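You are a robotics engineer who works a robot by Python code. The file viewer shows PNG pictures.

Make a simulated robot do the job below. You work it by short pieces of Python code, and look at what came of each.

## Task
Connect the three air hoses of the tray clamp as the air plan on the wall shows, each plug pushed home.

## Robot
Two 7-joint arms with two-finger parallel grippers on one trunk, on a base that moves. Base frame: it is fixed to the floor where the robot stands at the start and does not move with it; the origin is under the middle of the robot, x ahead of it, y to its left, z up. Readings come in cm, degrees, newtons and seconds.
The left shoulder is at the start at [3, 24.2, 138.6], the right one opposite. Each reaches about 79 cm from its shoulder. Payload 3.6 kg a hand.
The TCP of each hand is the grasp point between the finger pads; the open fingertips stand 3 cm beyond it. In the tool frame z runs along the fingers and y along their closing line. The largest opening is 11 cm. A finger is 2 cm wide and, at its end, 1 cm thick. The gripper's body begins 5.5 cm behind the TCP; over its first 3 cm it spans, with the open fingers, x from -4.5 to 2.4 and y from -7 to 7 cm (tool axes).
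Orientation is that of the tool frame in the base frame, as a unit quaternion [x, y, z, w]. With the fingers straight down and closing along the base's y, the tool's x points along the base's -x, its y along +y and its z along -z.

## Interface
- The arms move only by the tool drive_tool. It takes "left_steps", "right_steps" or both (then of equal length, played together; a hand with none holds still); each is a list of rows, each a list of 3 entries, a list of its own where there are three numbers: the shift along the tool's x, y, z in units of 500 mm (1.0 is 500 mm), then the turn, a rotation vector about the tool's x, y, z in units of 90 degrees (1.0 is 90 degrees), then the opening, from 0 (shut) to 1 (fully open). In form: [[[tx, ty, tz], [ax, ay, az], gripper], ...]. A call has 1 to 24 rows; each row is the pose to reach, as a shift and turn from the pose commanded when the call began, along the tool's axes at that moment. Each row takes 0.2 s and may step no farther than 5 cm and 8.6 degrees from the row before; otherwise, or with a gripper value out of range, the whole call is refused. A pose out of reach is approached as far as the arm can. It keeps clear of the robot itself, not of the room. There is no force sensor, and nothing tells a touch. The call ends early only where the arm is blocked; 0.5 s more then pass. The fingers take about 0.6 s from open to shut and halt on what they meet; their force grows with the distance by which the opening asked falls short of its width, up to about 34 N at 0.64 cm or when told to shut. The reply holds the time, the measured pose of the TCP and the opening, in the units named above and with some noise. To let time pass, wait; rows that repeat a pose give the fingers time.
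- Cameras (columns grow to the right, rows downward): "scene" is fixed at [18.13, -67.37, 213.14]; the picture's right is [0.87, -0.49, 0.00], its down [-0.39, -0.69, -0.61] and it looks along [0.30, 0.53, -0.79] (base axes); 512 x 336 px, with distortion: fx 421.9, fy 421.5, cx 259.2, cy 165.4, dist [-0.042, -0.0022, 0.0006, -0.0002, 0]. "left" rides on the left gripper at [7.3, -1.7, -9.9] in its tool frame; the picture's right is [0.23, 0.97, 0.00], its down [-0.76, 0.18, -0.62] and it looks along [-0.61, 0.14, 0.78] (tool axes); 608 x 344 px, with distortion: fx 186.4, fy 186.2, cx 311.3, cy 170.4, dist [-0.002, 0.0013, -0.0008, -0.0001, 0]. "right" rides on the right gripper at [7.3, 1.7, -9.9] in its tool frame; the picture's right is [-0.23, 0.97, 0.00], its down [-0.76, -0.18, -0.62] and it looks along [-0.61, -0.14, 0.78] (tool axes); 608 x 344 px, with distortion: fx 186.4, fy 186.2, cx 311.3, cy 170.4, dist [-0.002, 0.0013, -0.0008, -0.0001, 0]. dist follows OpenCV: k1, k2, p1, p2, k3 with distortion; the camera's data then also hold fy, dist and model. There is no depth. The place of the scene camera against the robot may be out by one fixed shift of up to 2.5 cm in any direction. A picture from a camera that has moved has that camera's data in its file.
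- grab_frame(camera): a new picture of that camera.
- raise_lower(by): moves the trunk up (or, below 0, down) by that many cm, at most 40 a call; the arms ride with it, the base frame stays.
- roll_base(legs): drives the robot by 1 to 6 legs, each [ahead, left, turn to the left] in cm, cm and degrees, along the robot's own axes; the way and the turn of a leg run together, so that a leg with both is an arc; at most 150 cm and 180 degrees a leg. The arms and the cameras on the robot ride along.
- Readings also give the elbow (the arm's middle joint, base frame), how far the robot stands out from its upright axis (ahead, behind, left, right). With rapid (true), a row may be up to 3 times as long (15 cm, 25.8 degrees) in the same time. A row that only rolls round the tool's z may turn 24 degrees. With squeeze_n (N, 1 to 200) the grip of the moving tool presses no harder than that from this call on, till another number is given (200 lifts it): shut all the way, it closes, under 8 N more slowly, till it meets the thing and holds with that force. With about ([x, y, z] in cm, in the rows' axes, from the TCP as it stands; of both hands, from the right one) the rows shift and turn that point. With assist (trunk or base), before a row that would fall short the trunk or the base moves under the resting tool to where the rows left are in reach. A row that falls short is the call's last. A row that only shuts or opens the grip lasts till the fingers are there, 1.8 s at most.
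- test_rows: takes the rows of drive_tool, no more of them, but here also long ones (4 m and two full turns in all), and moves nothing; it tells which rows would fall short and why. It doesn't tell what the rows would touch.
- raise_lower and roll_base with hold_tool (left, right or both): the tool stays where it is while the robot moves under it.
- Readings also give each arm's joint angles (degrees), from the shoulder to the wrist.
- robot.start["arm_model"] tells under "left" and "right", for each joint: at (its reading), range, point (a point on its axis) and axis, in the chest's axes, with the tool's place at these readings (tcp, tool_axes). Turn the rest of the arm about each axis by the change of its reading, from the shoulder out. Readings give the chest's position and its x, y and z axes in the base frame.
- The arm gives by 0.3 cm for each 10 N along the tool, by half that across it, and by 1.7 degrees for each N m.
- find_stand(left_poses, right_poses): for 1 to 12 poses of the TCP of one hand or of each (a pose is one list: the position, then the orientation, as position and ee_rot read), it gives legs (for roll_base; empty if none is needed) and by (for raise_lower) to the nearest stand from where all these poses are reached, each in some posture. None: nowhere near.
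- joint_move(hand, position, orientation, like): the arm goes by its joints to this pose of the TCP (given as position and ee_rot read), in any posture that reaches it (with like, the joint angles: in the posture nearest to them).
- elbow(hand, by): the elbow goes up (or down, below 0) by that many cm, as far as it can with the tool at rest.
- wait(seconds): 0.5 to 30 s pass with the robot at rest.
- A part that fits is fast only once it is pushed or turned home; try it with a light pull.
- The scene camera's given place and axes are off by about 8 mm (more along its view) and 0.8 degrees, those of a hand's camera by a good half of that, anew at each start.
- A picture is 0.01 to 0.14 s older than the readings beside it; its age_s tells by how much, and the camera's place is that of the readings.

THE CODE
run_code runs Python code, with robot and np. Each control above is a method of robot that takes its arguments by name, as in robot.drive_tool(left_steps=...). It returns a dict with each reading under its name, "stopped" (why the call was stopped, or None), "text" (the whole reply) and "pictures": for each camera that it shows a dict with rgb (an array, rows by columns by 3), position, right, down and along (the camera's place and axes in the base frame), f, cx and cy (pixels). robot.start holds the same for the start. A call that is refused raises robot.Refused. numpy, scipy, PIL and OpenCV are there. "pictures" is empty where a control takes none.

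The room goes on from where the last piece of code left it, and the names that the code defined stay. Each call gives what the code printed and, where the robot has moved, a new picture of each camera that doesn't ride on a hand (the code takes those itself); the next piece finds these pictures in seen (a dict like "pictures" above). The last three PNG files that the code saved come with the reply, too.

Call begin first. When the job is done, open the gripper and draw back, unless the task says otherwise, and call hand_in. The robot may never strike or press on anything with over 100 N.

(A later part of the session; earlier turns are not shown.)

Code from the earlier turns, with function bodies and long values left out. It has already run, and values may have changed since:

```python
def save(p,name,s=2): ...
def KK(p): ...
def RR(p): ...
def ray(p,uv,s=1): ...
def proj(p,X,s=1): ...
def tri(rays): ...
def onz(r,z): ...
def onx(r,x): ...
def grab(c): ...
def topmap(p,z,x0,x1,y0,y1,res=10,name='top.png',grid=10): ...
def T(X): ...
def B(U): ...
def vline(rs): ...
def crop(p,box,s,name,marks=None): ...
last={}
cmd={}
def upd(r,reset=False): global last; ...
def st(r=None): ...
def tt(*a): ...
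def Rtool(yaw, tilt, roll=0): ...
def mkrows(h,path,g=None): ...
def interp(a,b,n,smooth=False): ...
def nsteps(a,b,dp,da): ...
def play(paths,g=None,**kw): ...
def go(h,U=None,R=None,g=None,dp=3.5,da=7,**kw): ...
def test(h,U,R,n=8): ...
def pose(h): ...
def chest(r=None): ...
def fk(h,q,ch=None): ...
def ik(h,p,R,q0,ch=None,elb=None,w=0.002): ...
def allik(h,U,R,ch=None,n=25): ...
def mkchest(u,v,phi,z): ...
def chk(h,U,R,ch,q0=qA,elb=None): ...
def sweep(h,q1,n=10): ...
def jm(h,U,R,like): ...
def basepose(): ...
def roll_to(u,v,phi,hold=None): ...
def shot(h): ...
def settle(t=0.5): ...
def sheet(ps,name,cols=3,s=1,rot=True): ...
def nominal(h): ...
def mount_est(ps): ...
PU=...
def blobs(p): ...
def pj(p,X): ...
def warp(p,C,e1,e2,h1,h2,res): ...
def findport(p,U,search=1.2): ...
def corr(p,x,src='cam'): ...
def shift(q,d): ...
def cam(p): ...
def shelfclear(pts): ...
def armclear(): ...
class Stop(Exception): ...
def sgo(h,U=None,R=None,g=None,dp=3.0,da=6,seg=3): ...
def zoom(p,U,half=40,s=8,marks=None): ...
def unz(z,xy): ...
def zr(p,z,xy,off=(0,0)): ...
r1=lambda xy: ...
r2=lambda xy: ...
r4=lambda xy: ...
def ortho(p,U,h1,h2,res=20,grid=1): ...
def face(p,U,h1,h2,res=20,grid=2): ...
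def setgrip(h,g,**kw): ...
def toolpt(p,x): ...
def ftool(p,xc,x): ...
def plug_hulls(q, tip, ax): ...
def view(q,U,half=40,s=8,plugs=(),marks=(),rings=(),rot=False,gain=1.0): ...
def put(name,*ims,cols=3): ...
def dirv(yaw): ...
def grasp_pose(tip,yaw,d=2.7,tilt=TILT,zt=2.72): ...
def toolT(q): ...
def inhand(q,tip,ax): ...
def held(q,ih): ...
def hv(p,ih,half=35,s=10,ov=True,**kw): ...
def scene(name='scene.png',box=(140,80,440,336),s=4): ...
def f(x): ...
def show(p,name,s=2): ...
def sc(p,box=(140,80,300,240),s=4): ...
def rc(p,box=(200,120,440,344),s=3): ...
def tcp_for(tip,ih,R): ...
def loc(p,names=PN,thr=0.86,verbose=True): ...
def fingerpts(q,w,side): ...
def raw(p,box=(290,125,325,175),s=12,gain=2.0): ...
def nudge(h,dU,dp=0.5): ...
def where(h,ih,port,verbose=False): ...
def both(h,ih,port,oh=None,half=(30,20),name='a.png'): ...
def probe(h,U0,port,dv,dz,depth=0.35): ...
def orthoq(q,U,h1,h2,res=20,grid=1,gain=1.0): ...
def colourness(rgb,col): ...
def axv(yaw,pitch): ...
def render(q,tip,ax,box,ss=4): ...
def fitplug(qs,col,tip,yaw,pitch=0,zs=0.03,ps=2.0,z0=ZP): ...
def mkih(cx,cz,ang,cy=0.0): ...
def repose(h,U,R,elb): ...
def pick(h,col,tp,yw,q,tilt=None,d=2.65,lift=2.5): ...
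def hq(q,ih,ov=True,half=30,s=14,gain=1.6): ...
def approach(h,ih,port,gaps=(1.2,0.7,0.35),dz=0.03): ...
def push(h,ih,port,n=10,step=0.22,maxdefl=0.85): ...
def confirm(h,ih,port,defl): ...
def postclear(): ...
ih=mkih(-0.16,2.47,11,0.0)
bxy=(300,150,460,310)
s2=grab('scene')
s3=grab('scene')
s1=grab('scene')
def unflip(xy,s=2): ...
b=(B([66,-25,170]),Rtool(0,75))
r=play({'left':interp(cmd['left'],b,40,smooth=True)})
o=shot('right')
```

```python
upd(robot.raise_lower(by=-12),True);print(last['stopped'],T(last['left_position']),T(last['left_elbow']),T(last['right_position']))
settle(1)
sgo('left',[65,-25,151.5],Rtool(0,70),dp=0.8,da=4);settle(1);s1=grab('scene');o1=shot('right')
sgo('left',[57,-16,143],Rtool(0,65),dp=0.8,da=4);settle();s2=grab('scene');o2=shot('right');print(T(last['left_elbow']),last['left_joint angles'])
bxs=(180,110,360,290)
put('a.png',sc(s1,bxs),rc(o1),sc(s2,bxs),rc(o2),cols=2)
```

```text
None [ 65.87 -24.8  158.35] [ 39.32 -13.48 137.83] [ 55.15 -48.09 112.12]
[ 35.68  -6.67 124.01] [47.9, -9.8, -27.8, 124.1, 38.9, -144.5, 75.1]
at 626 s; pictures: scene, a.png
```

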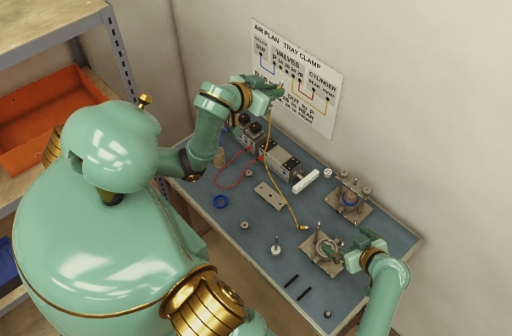

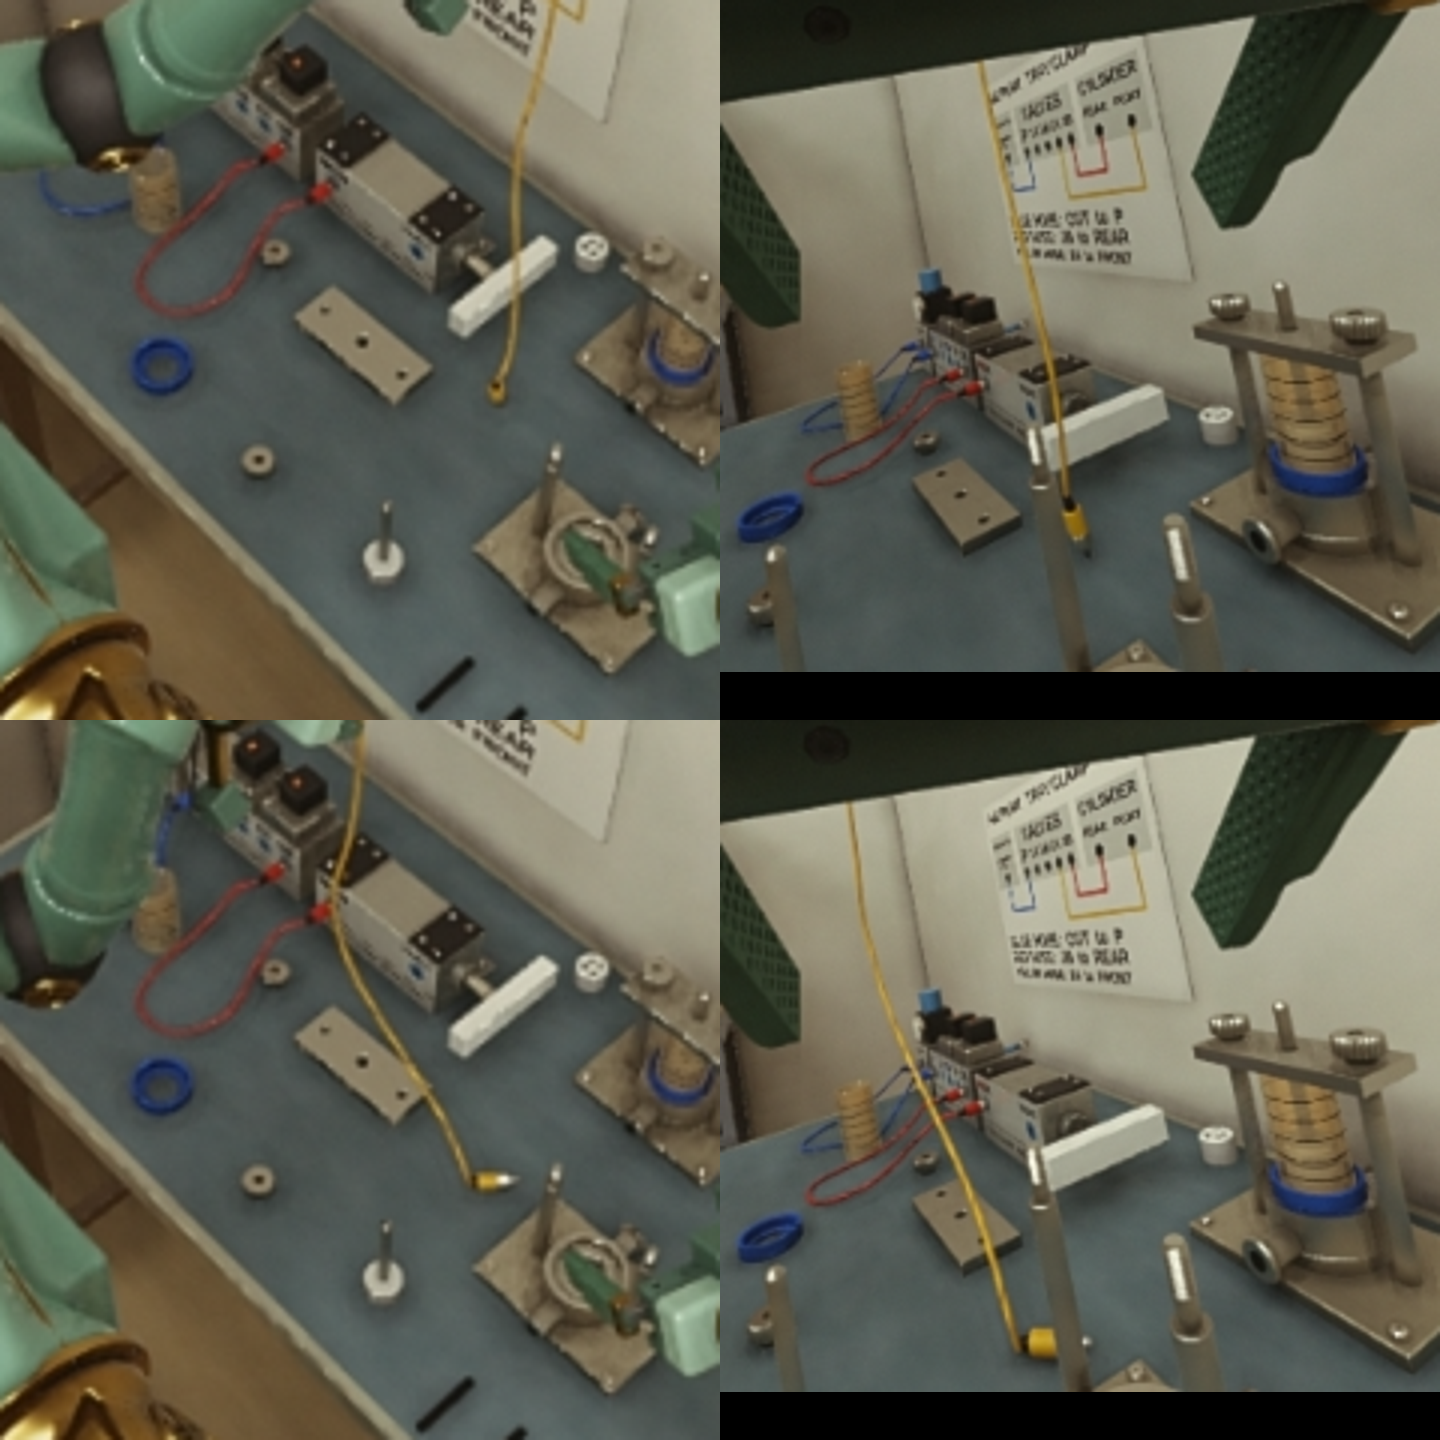

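```python
sgo('left',[56,-2,135],Rtool(0,60),dp=0.8,da=4);settle();s1=grab('scene');print(T(last['left_elbow']),last['left_joint angles'])
sgo('left',[56,6,122],Rtool(0,45),dp=0.8,da=4);settle();s2=grab('scene');o2=shot('right');print(T(last['left_elbow']),last['left_joint angles'])
sgo('left',[58,7,112],Rtool(0,30),dp=0.8,da=4);settle();s3=grab('scene');o3=shot('right');print(T(last['left_elbow']),last['left_joint angles'])
put('a.png',sc(s2,bxs),rc(o2),sc(s3,bxs),rc(o3),cols=2)
```

```text
[ 29.86   4.71 117.94] [32.1, 9.4, -9.5, 136.1, 53.3, -134.5, 64.0]
[ 22.15  10.75 115.32] [16.0, 20.4, 0.8, 126.6, 57.1, -116.7, 50.7]
[ 22.51  10.72 115.84] [16.9, 20.4, -3.2, 108.3, 55.3, -112.1, 45.9]
at 649 s; pictures: scene, a.png
```

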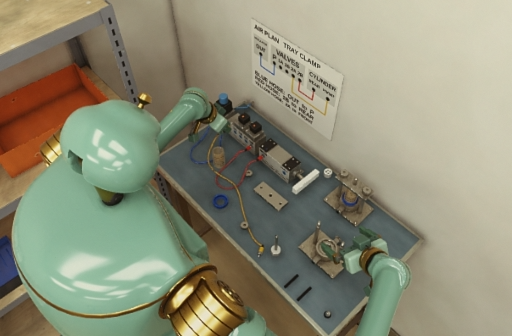

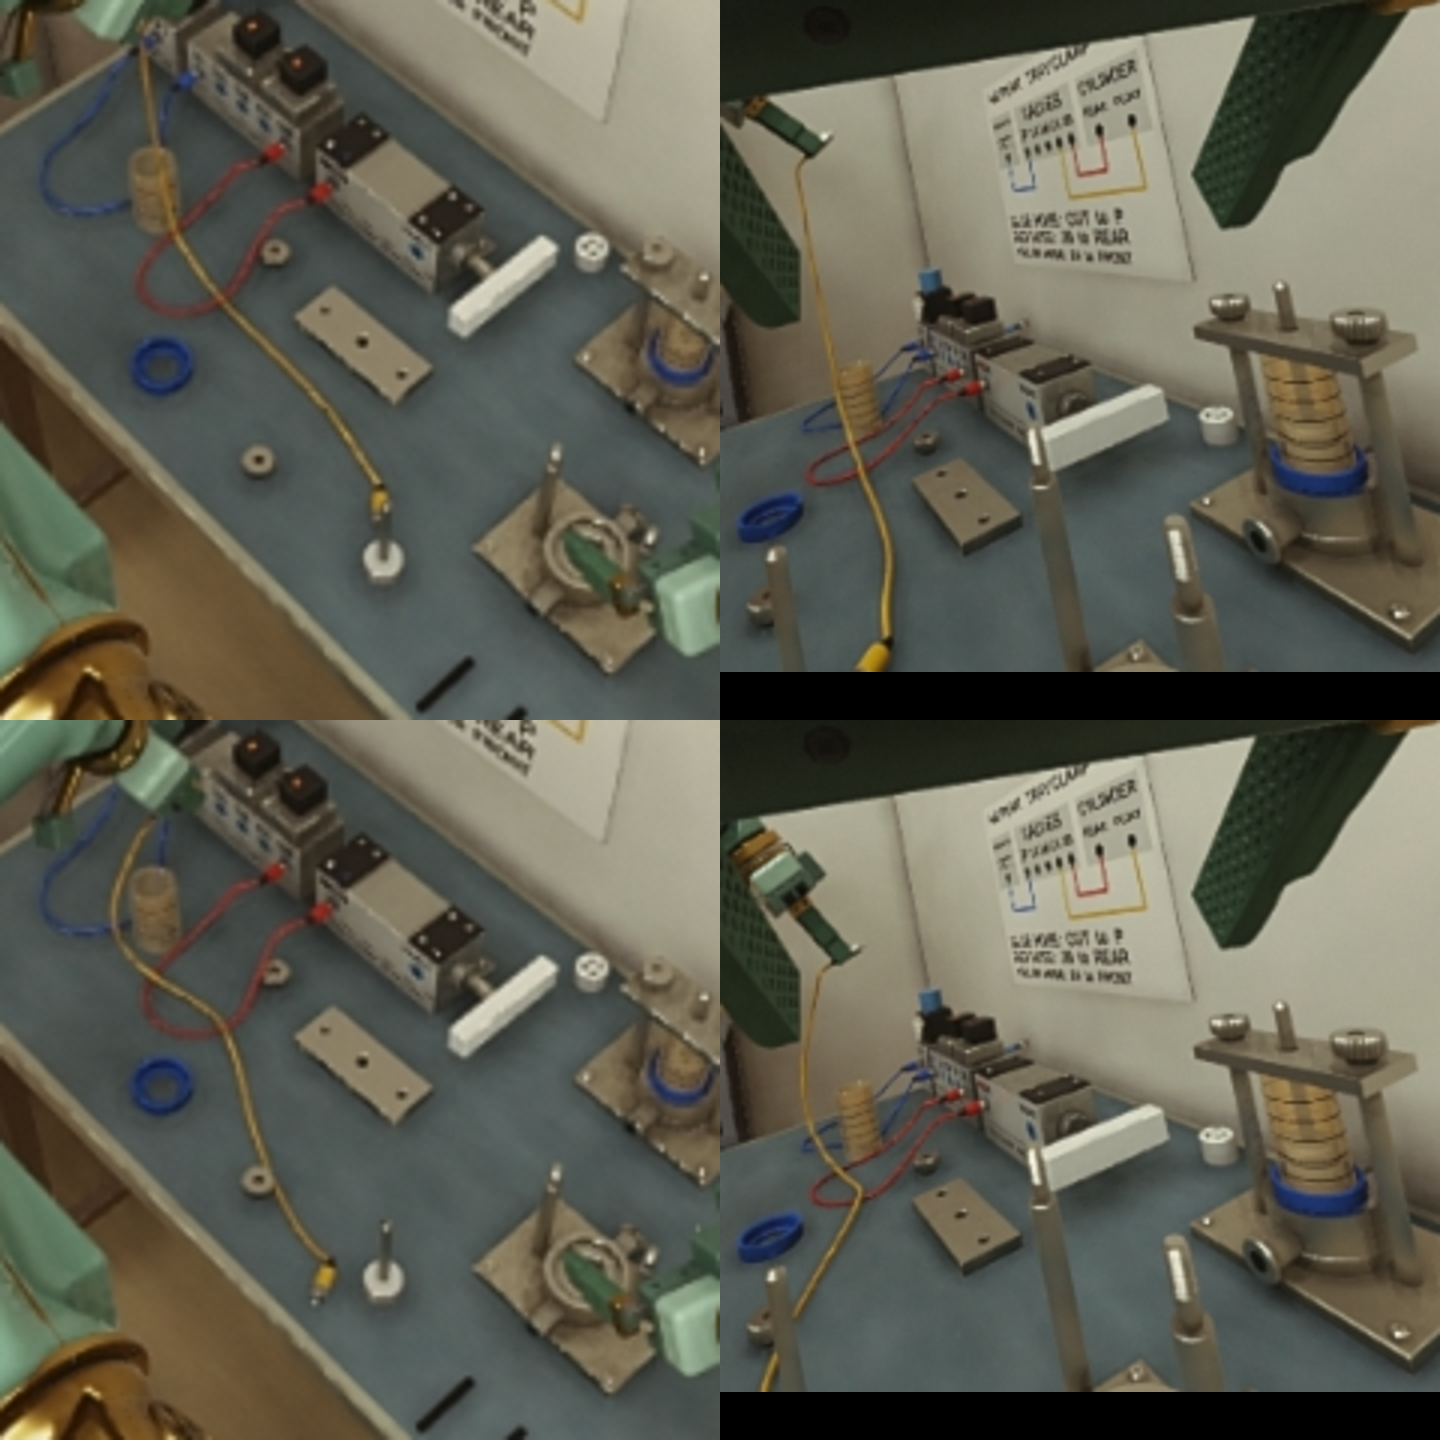

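```python
sgo('left',[61,7,113],Rtool(0,30),dp=0.8,da=4)
sgo('right',[55,-36,112],Rtool(70,40))
roll_to(9,-18,0,hold='both')
for i in range(3):
    upd(robot.raise_lower(by=-4.7,hold_tool='both'),True); print(last['stopped'],T(last['left_position']),T(last['left_elbow']),round(armclear(),1),last['left_joint angles'],T(last['right_elbow']))
    if armclear()<10: upd(robot.elbow(hand='left',by=-3)); print(' ->',T(last['left_elbow']),round(armclear(),1))
sgo('right',[51,-20,106],Rtool(72,15));settle();o=cam(shot('right'));st()
put('b.png',orthoq(o,[52,-10,86.3],20,13,32,2));scene()
```

```text
base (array([  9.32, -18.31]), np.float64(0.15000000000000036)) None
None [ 60.76   6.91 113.04] [ 28.59  11.5  112.  ] 23.2 [28.7, 10.5, -7.4, 107.0, 55.8, -128.1, 56.3] [ 27.72 -64.39 122.45]
None [ 61.07   7.03 112.99] [ 31.45   8.99 108.49] 25.6 [34.6, 5.4, -2.8, 110.7, 64.3, -146.1, 63.6] [ 29.11 -65.36 119.9 ]
None [ 61.05   7.04 112.97] [ 34.79  -0.98 106.85] 28.5 [43.4, -14.4, 12.3, 113.4, 56.1, -164.0, 55.3] [ 30.48 -65.76 117.15]
t 663.5 stopped None base [13.3, -15.67, 13.5] chest [15.47, -14.88, 128.84]
left T [ 60.98   7.   112.84] z [ 0.5   0.   -0.86] x [-0.86 -0.   -0.5 ] w 1.15 elb [ 34.97  -0.66 106.8 ] [43.3, -14.2, 12.2, 113.3, 56.1, -163.8, 55.4]
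right T [ 50.79 -20.   105.98] z [ 0.08  0.25 -0.97] x [-0.3  -0.92 -0.26] w 10.95 elb [ 41.58 -51.75 118.06] [71.2, 22.8, -71.4, 107.9, 105.6, -109.4, 42.5]
at 664 s; pictures: scene, b.png, scene.png
```

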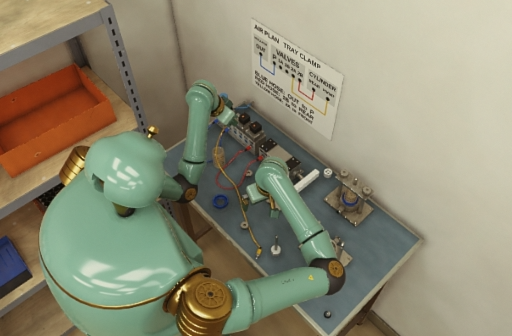

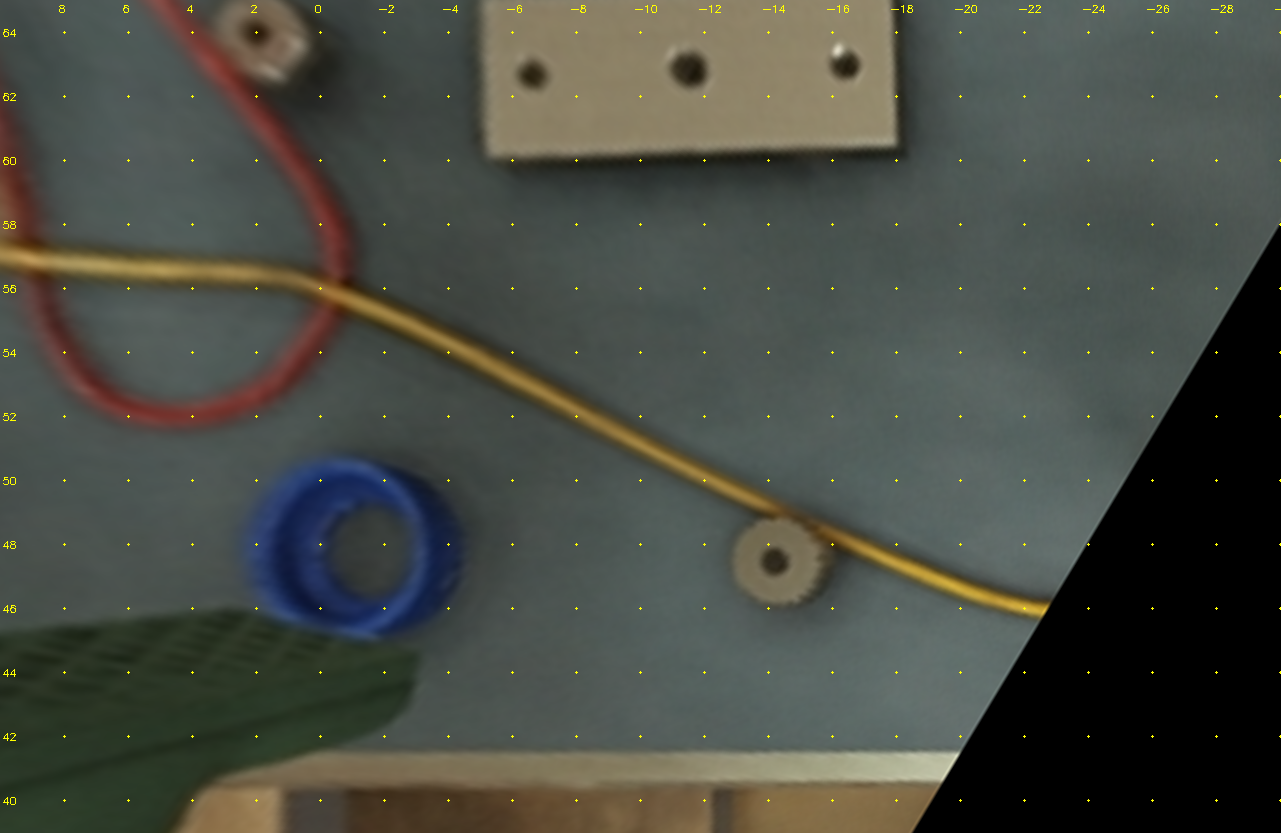

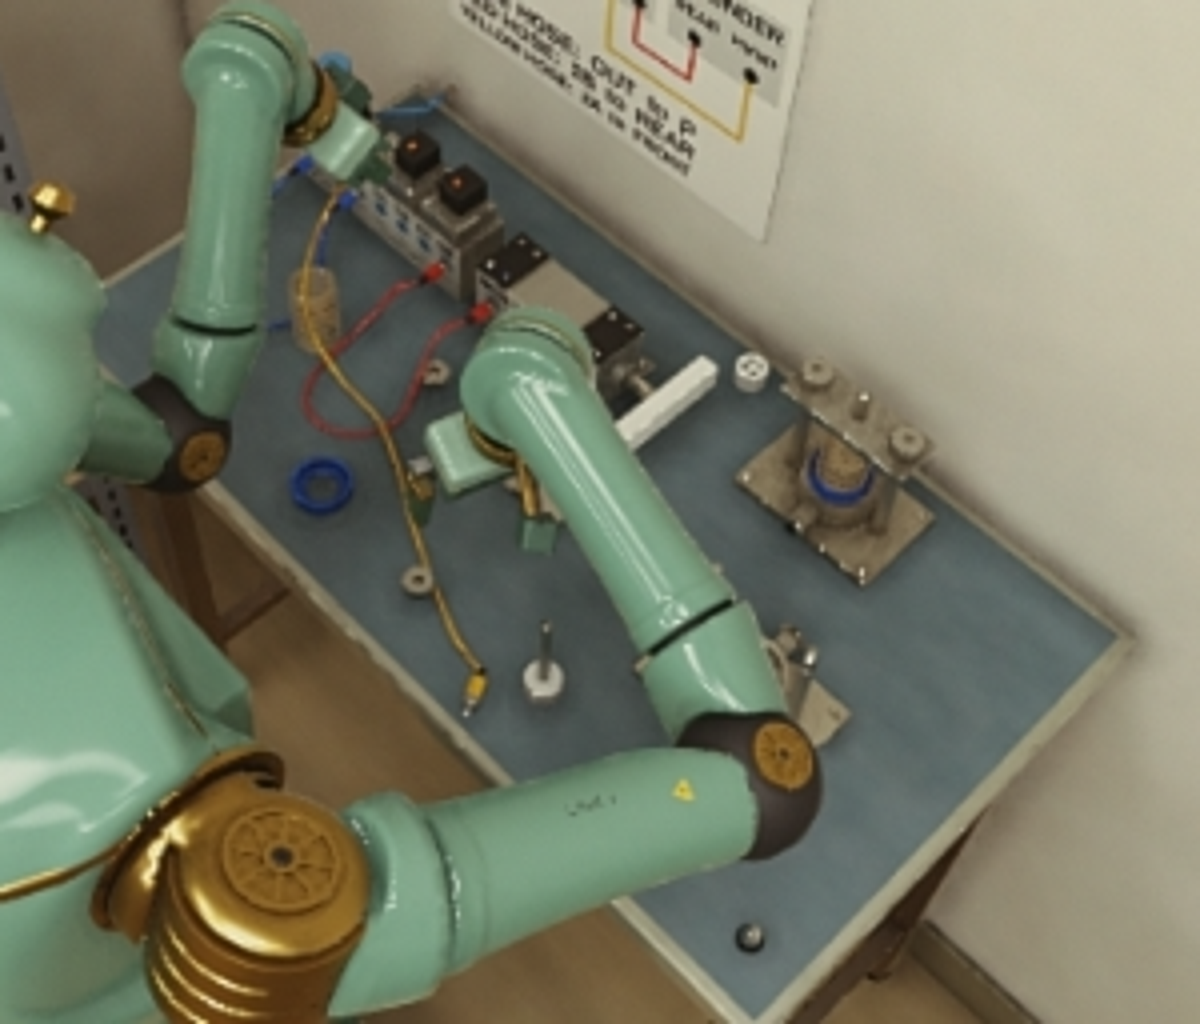

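```python
R=Rtool(61,14);P=np.array([51.3,-9.3,86.3]);U=P-2.75*T(R[:,2]);print(U)
test('right',U,R)
sgo('right',[51,-14,101],R,g=0.24);sgo('right',U+[0,0,3.5],R,dp=1.5);settle();o2=cam(shot('right'));st()
put('b.png',orthoq(o2,[51,-10,86.3],8,7,45,1))
```

```text
[50.98 -9.88 88.97]
every row is in reach
t 667.1 stopped None base [13.3, -15.67, 13.5] chest [15.46, -14.88, 128.84]
left T [ 60.95   7.02 112.82] z [ 0.5   0.   -0.86] x [-0.86 -0.   -0.5 ] w 1.15 elb [ 35.12  -0.88 107.05] [43.2, -14.3, 12.2, 113.4, 56.1, -163.8, 55.3]
right T [50.88 -9.71 92.59] z [ 0.11  0.21 -0.97] x [-0.47 -0.85 -0.24] w 2.66 elb [ 39.59 -41.17 111.7 ] [59.6, 3.6, -80.2, 84.0, 79.6, -94.7, 44.5]
at 667 s; pictures: scene, b.png
```

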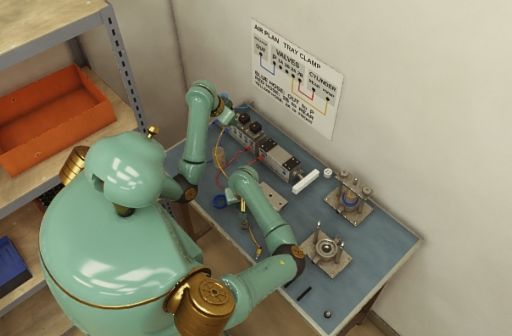

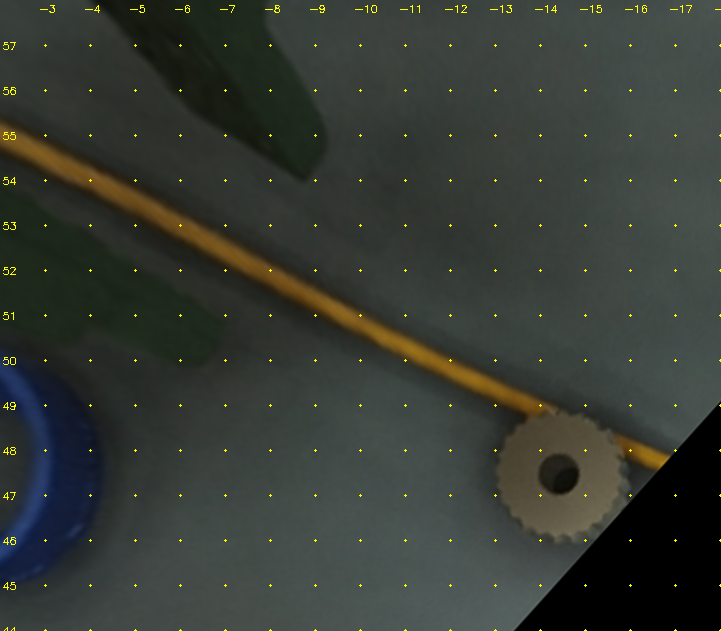

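```python
sgo('right',[50.95,-9.95,89.05],R,dp=0.8);settle()
print(setgrip('right',0.0,squeeze_n=12))
sgo('right',[55,-13,92],Rtool(65,14),dp=0.8,da=3)
sgo('right',[57,-17,101],Rtool(75,16),dp=0.8,da=3);settle();s1=grab('scene')
sgo('right',[59,-18,113],Rtool(80,20),dp=0.8,da=3);settle(1);s2=grab('scene');st()
put('a.png',sc(s1,bxs),sc(s2,bxs));show(shot('right'),'right.png')
```

```text
0.31
t 680.8 stopped None base [13.3, -15.67, 13.5] chest [15.52, -14.86, 128.69]
left T [ 60.9    7.06 112.95] z [ 0.5   0.   -0.86] x [-0.86 -0.   -0.5 ] w 1.15 elb [ 34.97  -1.14 106.62] [43.4, -14.5, 12.4, 113.4, 56.1, -164.2, 55.4]
right T [ 58.85 -17.79 113.09] z [ 0.06  0.34 -0.94] x [-0.16 -0.93 -0.34] w 0.31 elb [ 43.77 -47.89 122.65] [80.7, 15.9, -66.6, 86.6, 114.5, -108.0, 20.8]
at 682 s; pictures: scene, a.png, right.png
```

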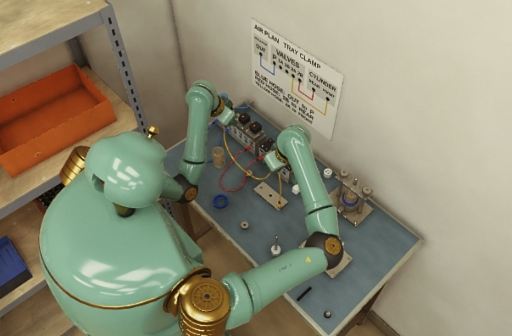

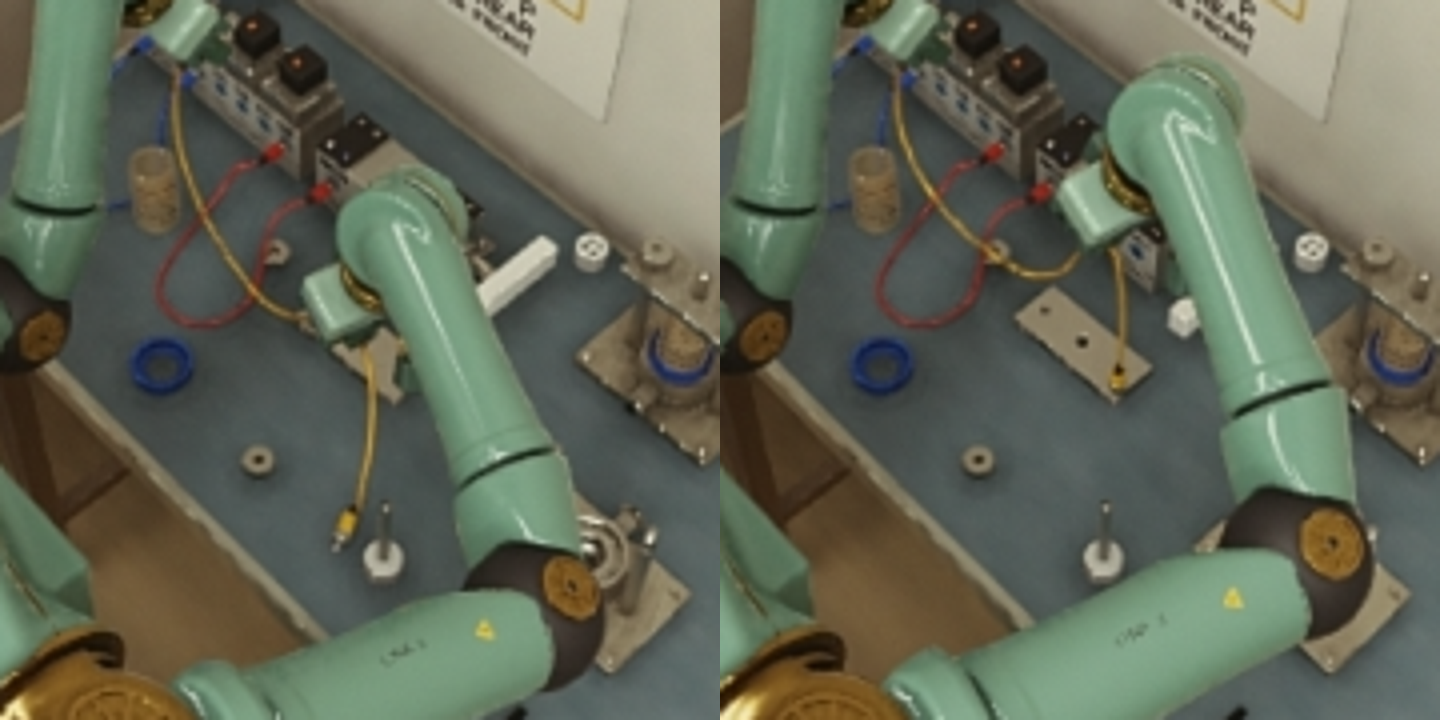

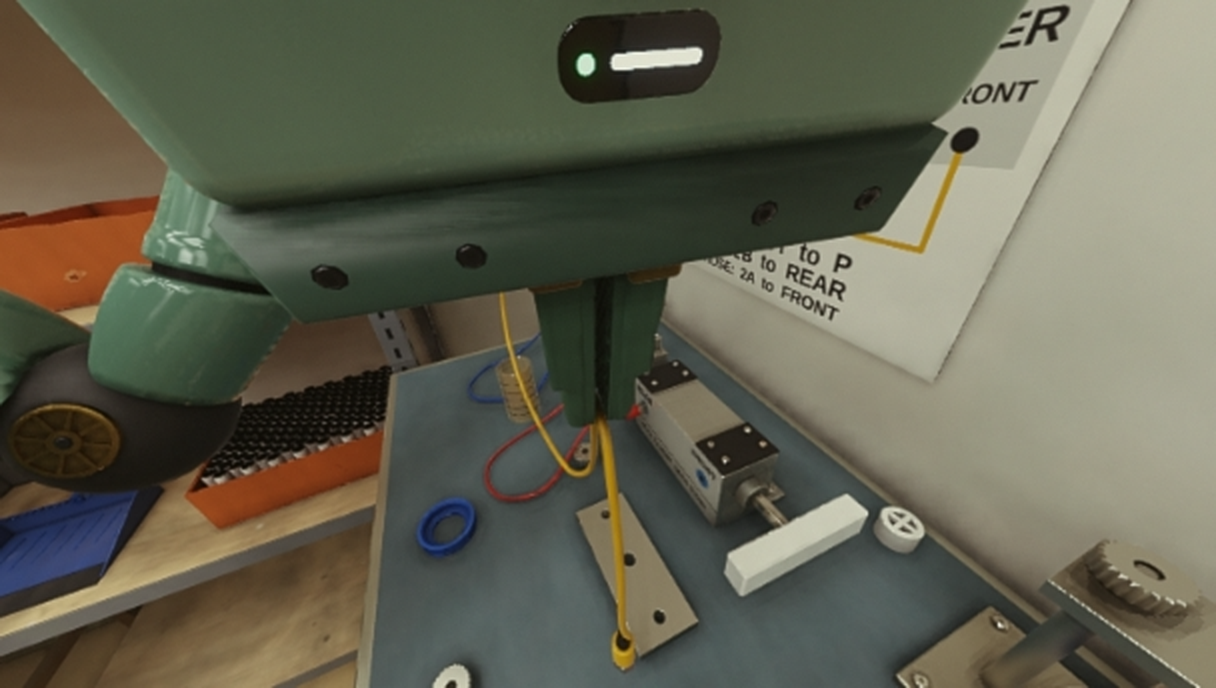

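```python
sgo('left',[62,7,109],Rtool(-25,48),dp=1.0,da=4);print(T(last['left_elbow']),last['left_joint angles'])
sgo('left',[63,7,105],Rtool(-25,25),dp=1.0,da=4);print(T(last['left_elbow']),last['left_joint angles'])
sgo('left',[64,7,103],Rtool(0,15),dp=1.0,da=4);print(T(last['left_elbow']),last['left_joint angles'])
settle();show(shot('left'),'left.png');scene()
```

```text
[ 28.95   8.6  101.63] [28.6, 3.0, 10.9, 115.7, 67.3, -121.8, 18.2]
[ 32.88   8.21 104.22] [37.4, 3.6, 4.2, 100.8, 72.5, -145.6, 35.4]
[ 34.75   5.18 105.68] [41.4, -2.3, 3.4, 91.8, 58.6, -150.7, 58.2]
at 693 s; pictures: scene, left.png, scene.png
```

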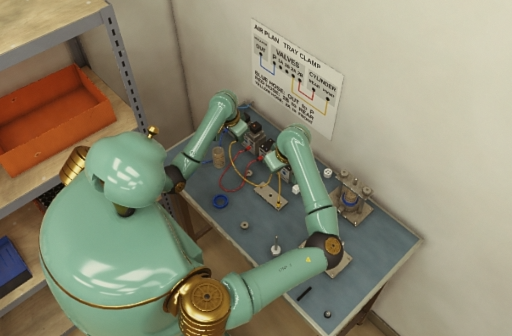

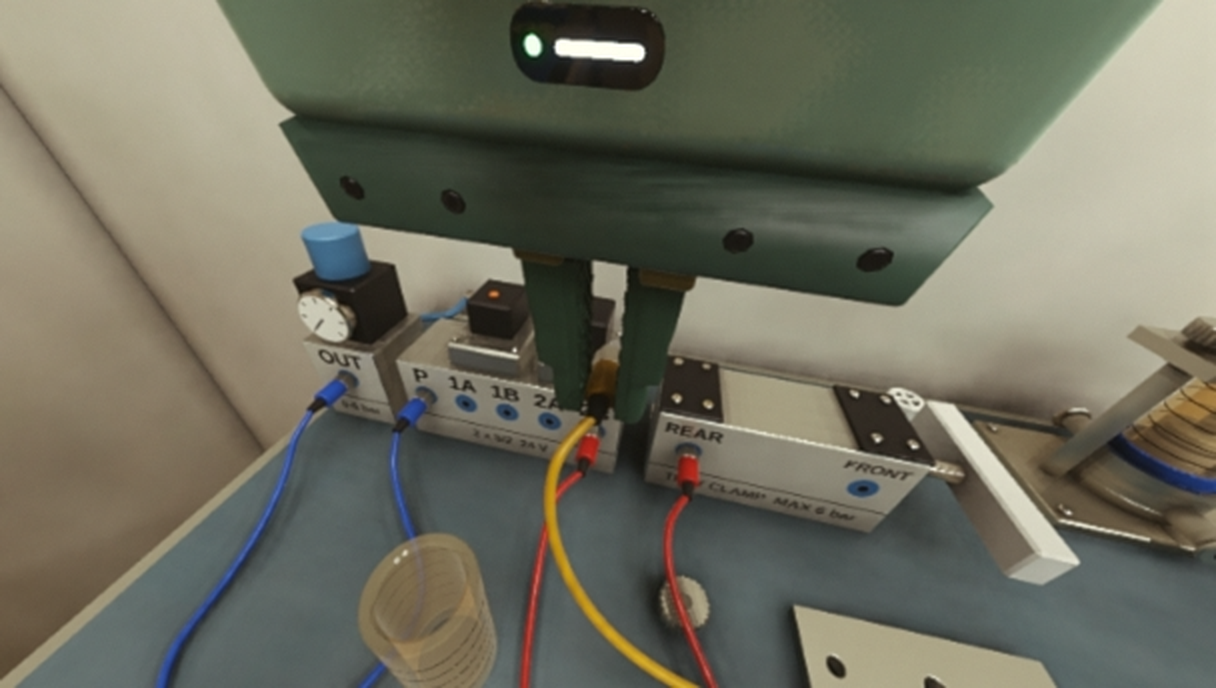

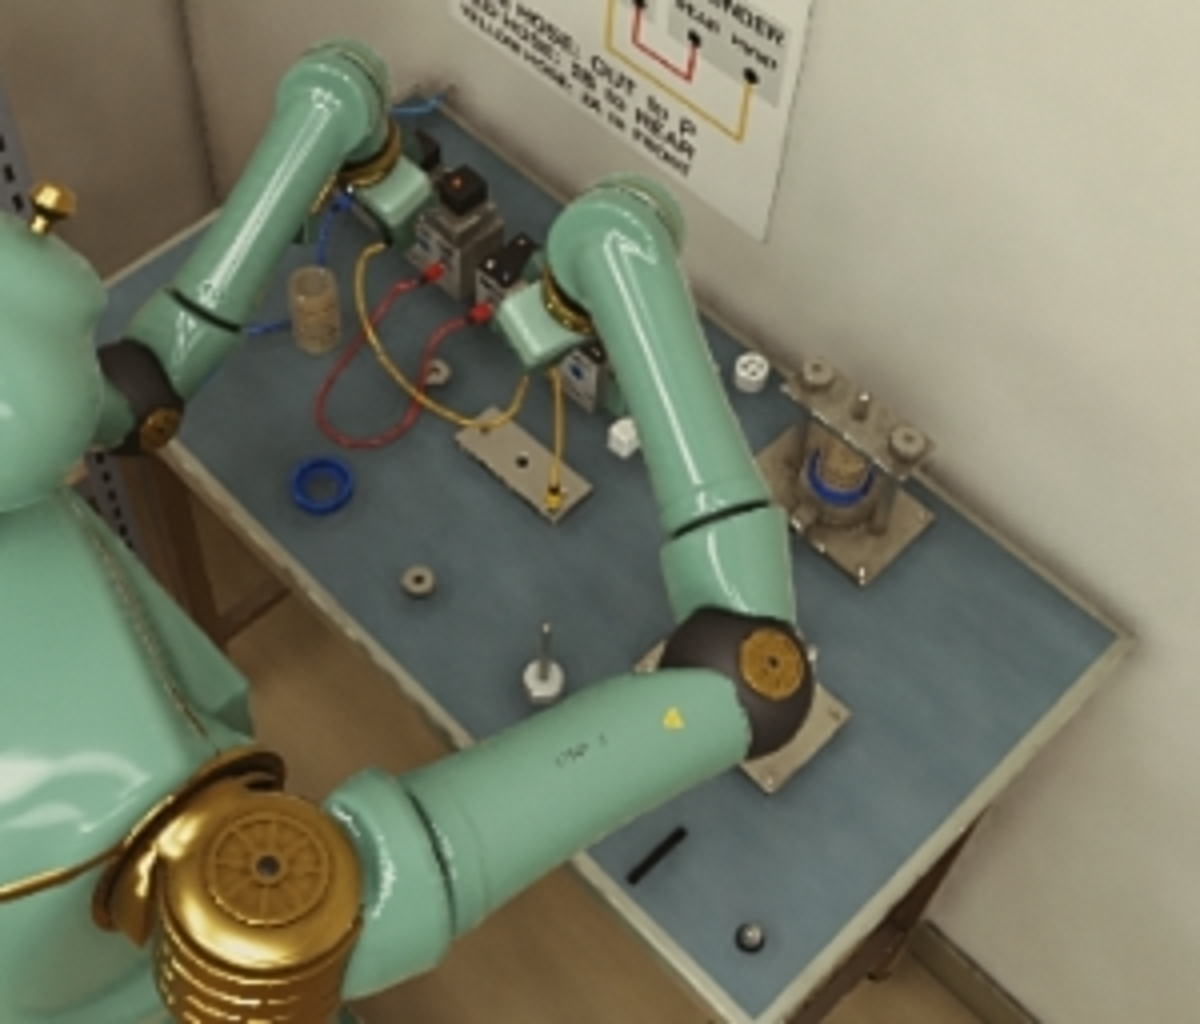

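```python
RI=Rtool(0.6,11.3)
sgo('left',[66,10.5,97],RI,dp=1.0,da=3)
sgo('left',tcp_for(PU['2A']-[2.0,0,0],ih,RI),RI,dp=0.8,da=3);settle();l3=shot('left');show(l3,'left.png')
approach('left',ih,'2A',dz=0.0)
q,t_,a_=where('left',ih,'2A',True)
def own(q,t_,a_,port,name='a.png'): put(name,view(q,t_-1.5*a_,30,13,[(t_,a_)],rings=[PU[port]],gain=1.6),view(q,t_-1.5*a_,30,13,gain=1.6))
own(q,t_,a_,'2A');st()
```

```text
tip-port [-2.15 -0.06 -0.14] axis [1.   0.01 0.01] cmd [65.75 11.23 92.82] meas [65.68 11.06 92.8 ] w 1.15
tip-port [-1.22 -0.03 -0.02] axis [1.   0.01 0.  ] cmd [66.7  11.29 92.96] meas [66.4  11.17 92.84] w 1.15
tip-port [-0.69 -0.02  0.04] axis [1.   0.01 0.  ] cmd [67.22 11.32 92.98] meas [67.13 11.21 92.87] w 1.15
tip-port [-0.38 -0.01 -0.01] axis [1.   0.01 0.  ] cmd [67.57 11.34 92.94] meas [67.35 11.09 92.83] w 1.15
loc left ['1A', 'FRONT'] [ 0.02  0.04 -0.07 -0.    0.02  0.06] cost 0.8
tip-port [-0.38 -0.01 -0.01] axis [1.   0.01 0.  ] cmd [67.57 11.34 92.94] meas [67.35 11.09 92.83] w 1.15
t 701.7 stopped None base [13.3, -15.67, 13.5] chest [15.52, -14.86, 128.69]
left T [67.35 11.09 92.83] z [ 0.2   0.   -0.98] x [-0.98 -0.01 -0.2 ] w 1.15 elb [ 35.41  11.15 106.36] [43.2, 9.6, -5.3, 67.1, 49.4, -115.7, 40.0]
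right T [ 58.85 -17.79 113.09] z [ 0.06  0.33 -0.94] x [-0.16 -0.93 -0.34] w 0.31 elb [ 43.77 -47.89 122.65] [80.7, 15.9, -66.6, 86.5, 114.5, -108.0, 20.8]
at 702 s; pictures: scene, left.png, a.png
```

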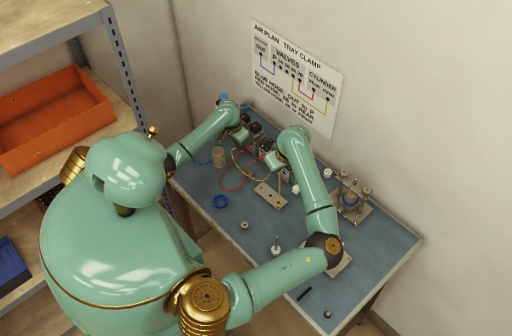

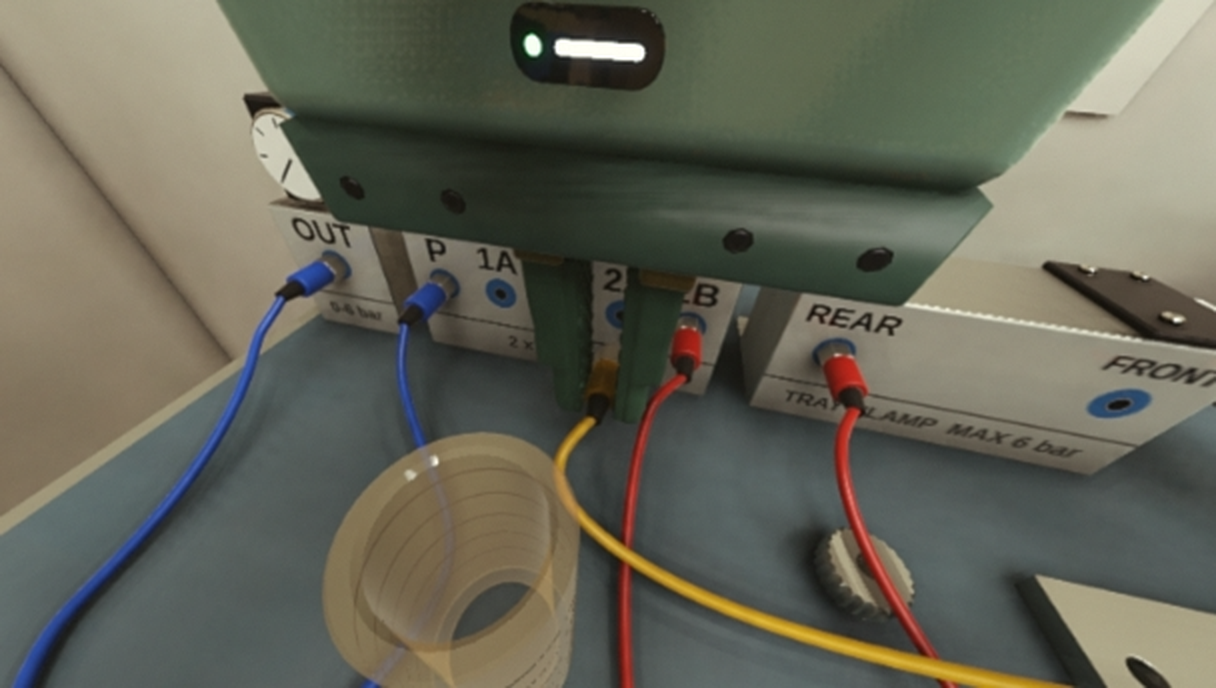

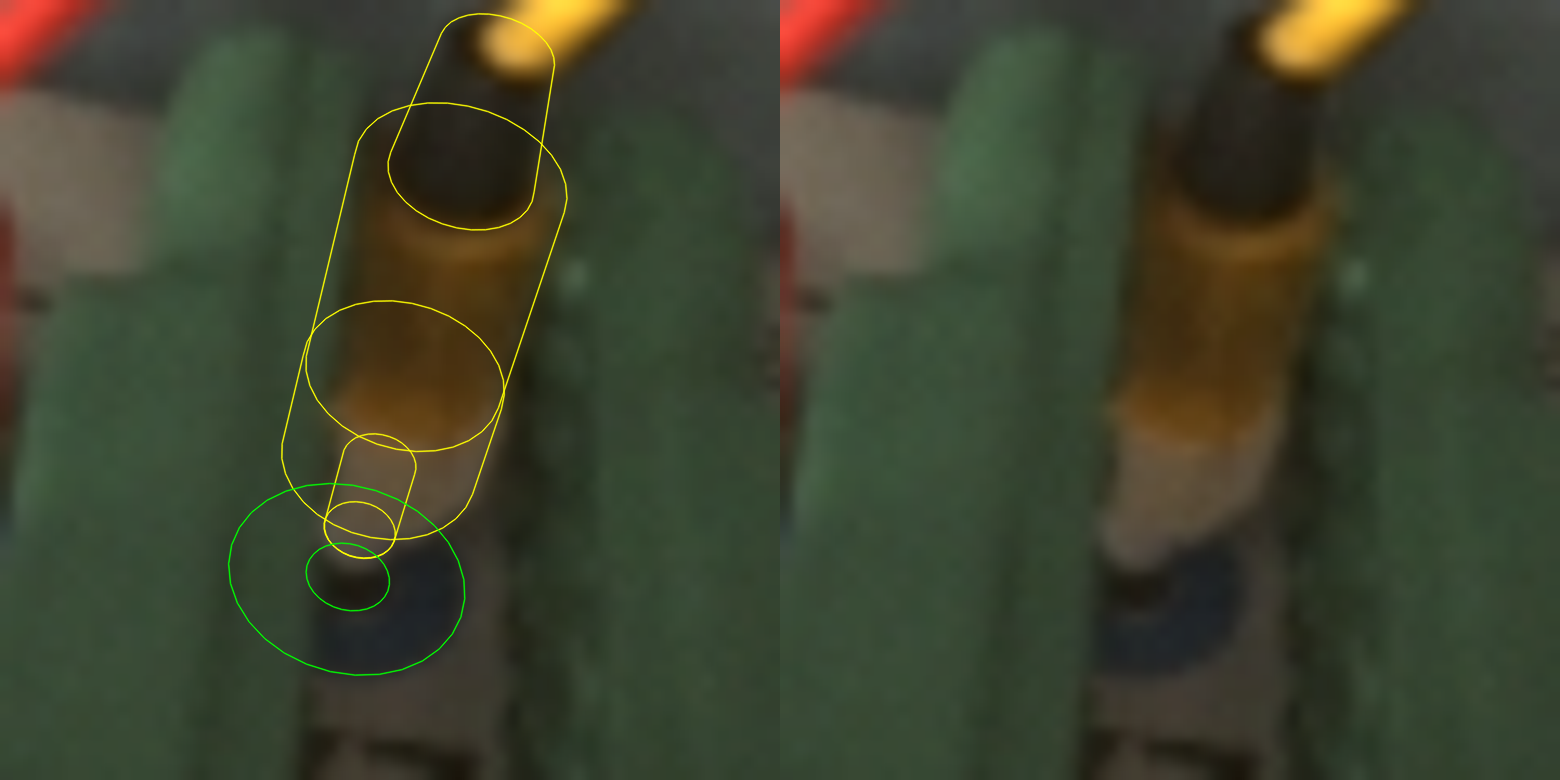

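```python
import inspect
print(st())
```

```text
t 701.7 stopped None base [13.3, -15.67, 13.5] chest [15.52, -14.86, 128.69]
left T [67.35 11.09 92.83] z [ 0.2   0.   -0.98] x [-0.98 -0.01 -0.2 ] w 1.15 elb [ 35.41  11.15 106.36] [43.2, 9.6, -5.3, 67.1, 49.4, -115.7, 40.0]
right T [ 58.85 -17.79 113.09] z [ 0.06  0.33 -0.94] x [-0.16 -0.93 -0.34] w 0.31 elb [ 43.77 -47.89 122.65] [80.7, 15.9, -66.6, 86.5, 114.5, -108.0, 20.8]
None
at 702 s; pictures: none, as the robot has not moved
```

```python
nudge('left',[0,0,-0.03],dp=0.12);settle()
qs,defl=push('left',ih,'2A')
print(defl)
put('a.png',raw(qs[0],bxs),raw(qs[-1],bxs))
```

```text
tip-port [-0.38 -0.02 -0.  ] axis [1.   0.01 0.  ] cmd [67.57 11.34 92.91] meas [67.35 11.09 92.83] w 1.15
tip-port [-0.13 -0.01 -0.  ] axis [1.   0.01 0.  ] cmd [67.79 11.34 92.91] meas [67.75 11.15 92.82] w 1.15
   depth -0.13 defl -0.04
tip-port [-0.05 -0.02  0.02] axis [1.   0.01 0.  ] cmd [68.01 11.34 92.91] meas [67.77 11.13 92.85] w 1.15
   depth -0.05 defl 0.10
tip-port [ 0.07 -0.04  0.06] axis [ 1.    0.01 -0.  ] cmd [68.23 11.34 92.91] meas [67.97 11.23 92.79] w 1.15
   depth 0.07 defl 0.21
tip-port [ 0.32  0.04 -0.04] axis [ 1.    0.01 -0.  ] cmd [68.45 11.34 92.91] meas [68.03 11.28 92.72] w 1.15
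   depth 0.32 defl 0.17
tip-port [ 0.37 -0.    0.01] axis [ 1.    0.01 -0.01] cmd [68.67 11.34 92.91] meas [68.16 11.22 92.92] w 1.15
   depth 0.37 defl 0.35
tip-port [ 0.63 -0.    0.01] axis [ 1.    0.01 -0.01] cmd [68.89 11.34 92.91] meas [68.39 11.29 92.94] w 1.15
   depth 0.63 defl 0.30
tip-port [ 0.75 -0.03  0.05] axis [ 1.    0.01 -0.01] cmd [69.11 11.34 92.91] meas [68.75 11.24 92.91] w 1.15
   depth 0.75 defl 0.40
tip-port [ 0.84  0.01 -0.01] axis [ 1.    0.01 -0.01] cmd [69.33 11.34 92.91] meas [68.77 11.23 92.93] w 1.15
   depth 0.84 defl 0.54
SEATED?
0.5400023431834973
at 712 s; pictures: scene
```

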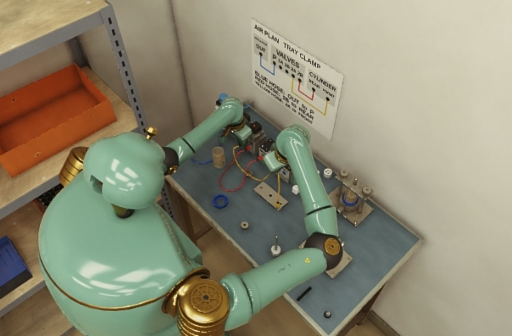

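```python
ok=confirm('left',ih,'2A',defl);print(ok)
q,t_,a_=where('left',ih,'2A');own(q,t_,a_,'2A')
```

```text
tip-port [ 0.86  0.03 -0.04] axis [ 1.    0.   -0.02] cmd [69.58 11.34 92.91] meas [68.8  11.25 92.94] w 1.15
tip-port [ 0.79 -0.01  0.03] axis [1.   0.01 0.  ] cmd [68.57 11.34 92.91] meas [68.73 11.23 92.88] w 1.15
pushed 0.86 pulled 0.79
True
tip-port [ 0.79 -0.01  0.04] axis [1.   0.01 0.  ] cmd [68.82 11.34 92.91] meas [68.74 11.24 92.89] w 1.15
at 717 s; pictures: scene, a.png
```

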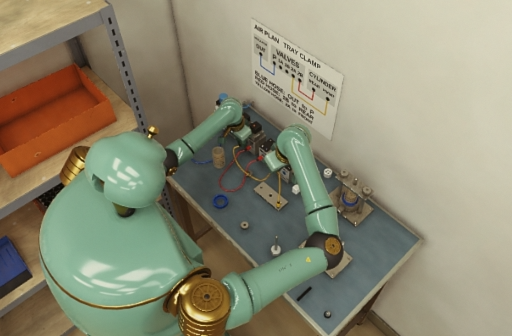

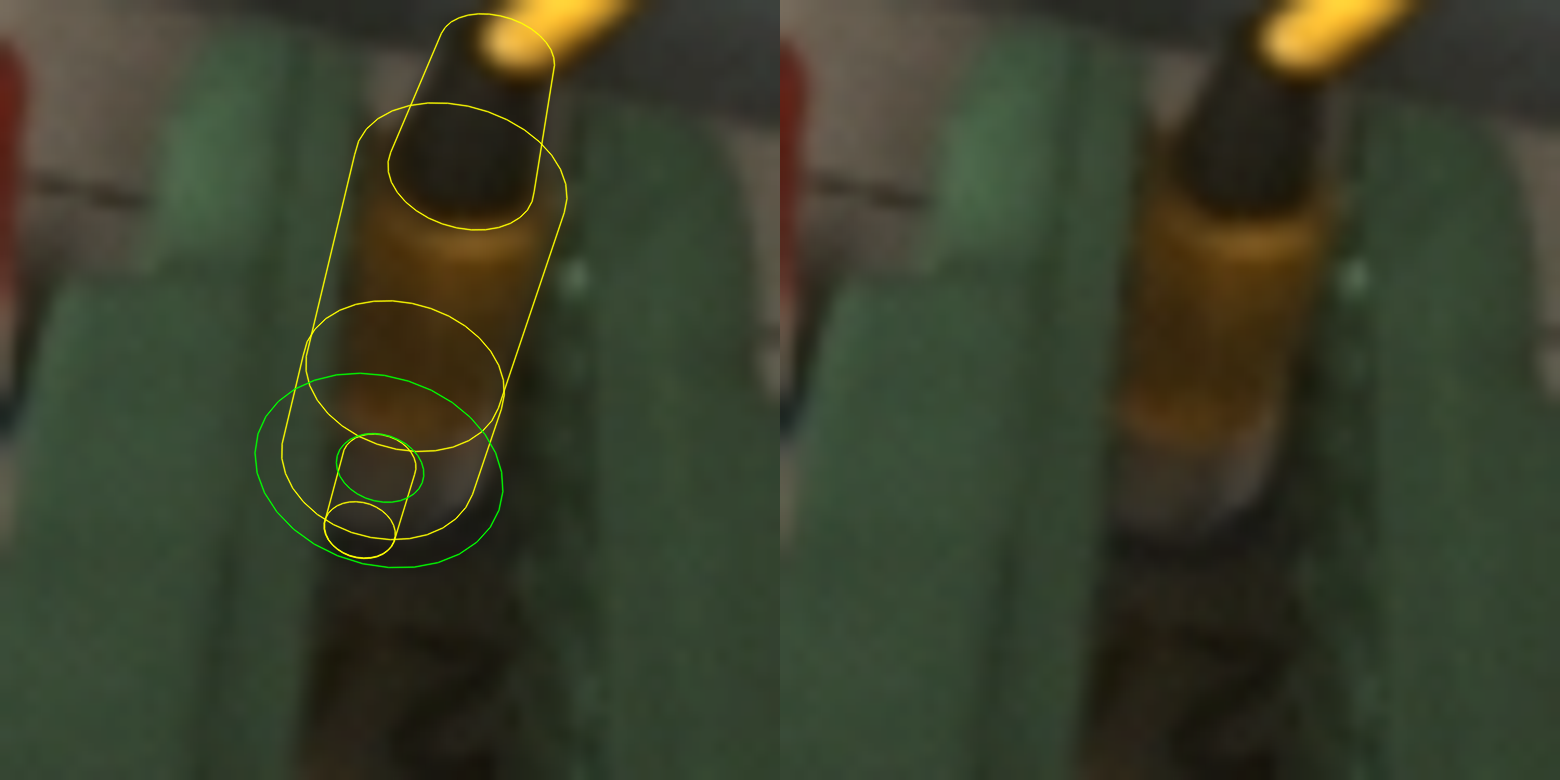

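```python
setgrip('left',0.19);settle()
nudge('left',[-1.2,0,3.5],dp=1.0);settle()
p=shot('left');q=loc(p,verbose=True)
ax=np.array([1.,0,0])
pl=[(PU[k]+[0.9,0,0],ax) for k in ('2A','2B')]
c=(PU['2A']+PU['2B'])/2-[1.5,0,0]
put('a.png',view(q,c,40,10,pl,gain=1.6),view(q,c,40,10,gain=1.6))
show(p,'b.png');st()
```

```text
loc left ['1A', 'FRONT'] [ 0.03  0.13  0.08  0.04 -0.04  0.08] cost 2.4
t 720.0 stopped None base [13.3, -15.67, 13.5] chest [15.41, -15.0, 128.79]
left T [67.52 11.22 96.36] z [ 0.2  -0.   -0.98] x [-0.98 -0.01 -0.2 ] w 2.06 elb [ 35.84  10.71 106.96] [45.1, 8.9, -3.4, 70.6, 53.2, -124.2, 44.1]
right T [ 58.81 -17.71 113.05] z [ 0.06  0.34 -0.94] x [-0.16 -0.93 -0.34] w 0.31 elb [ 43.77 -47.89 122.65] [80.6, 15.9, -66.6, 86.5, 114.4, -108.0, 20.7]
at 720 s; pictures: scene, a.png, b.png
```

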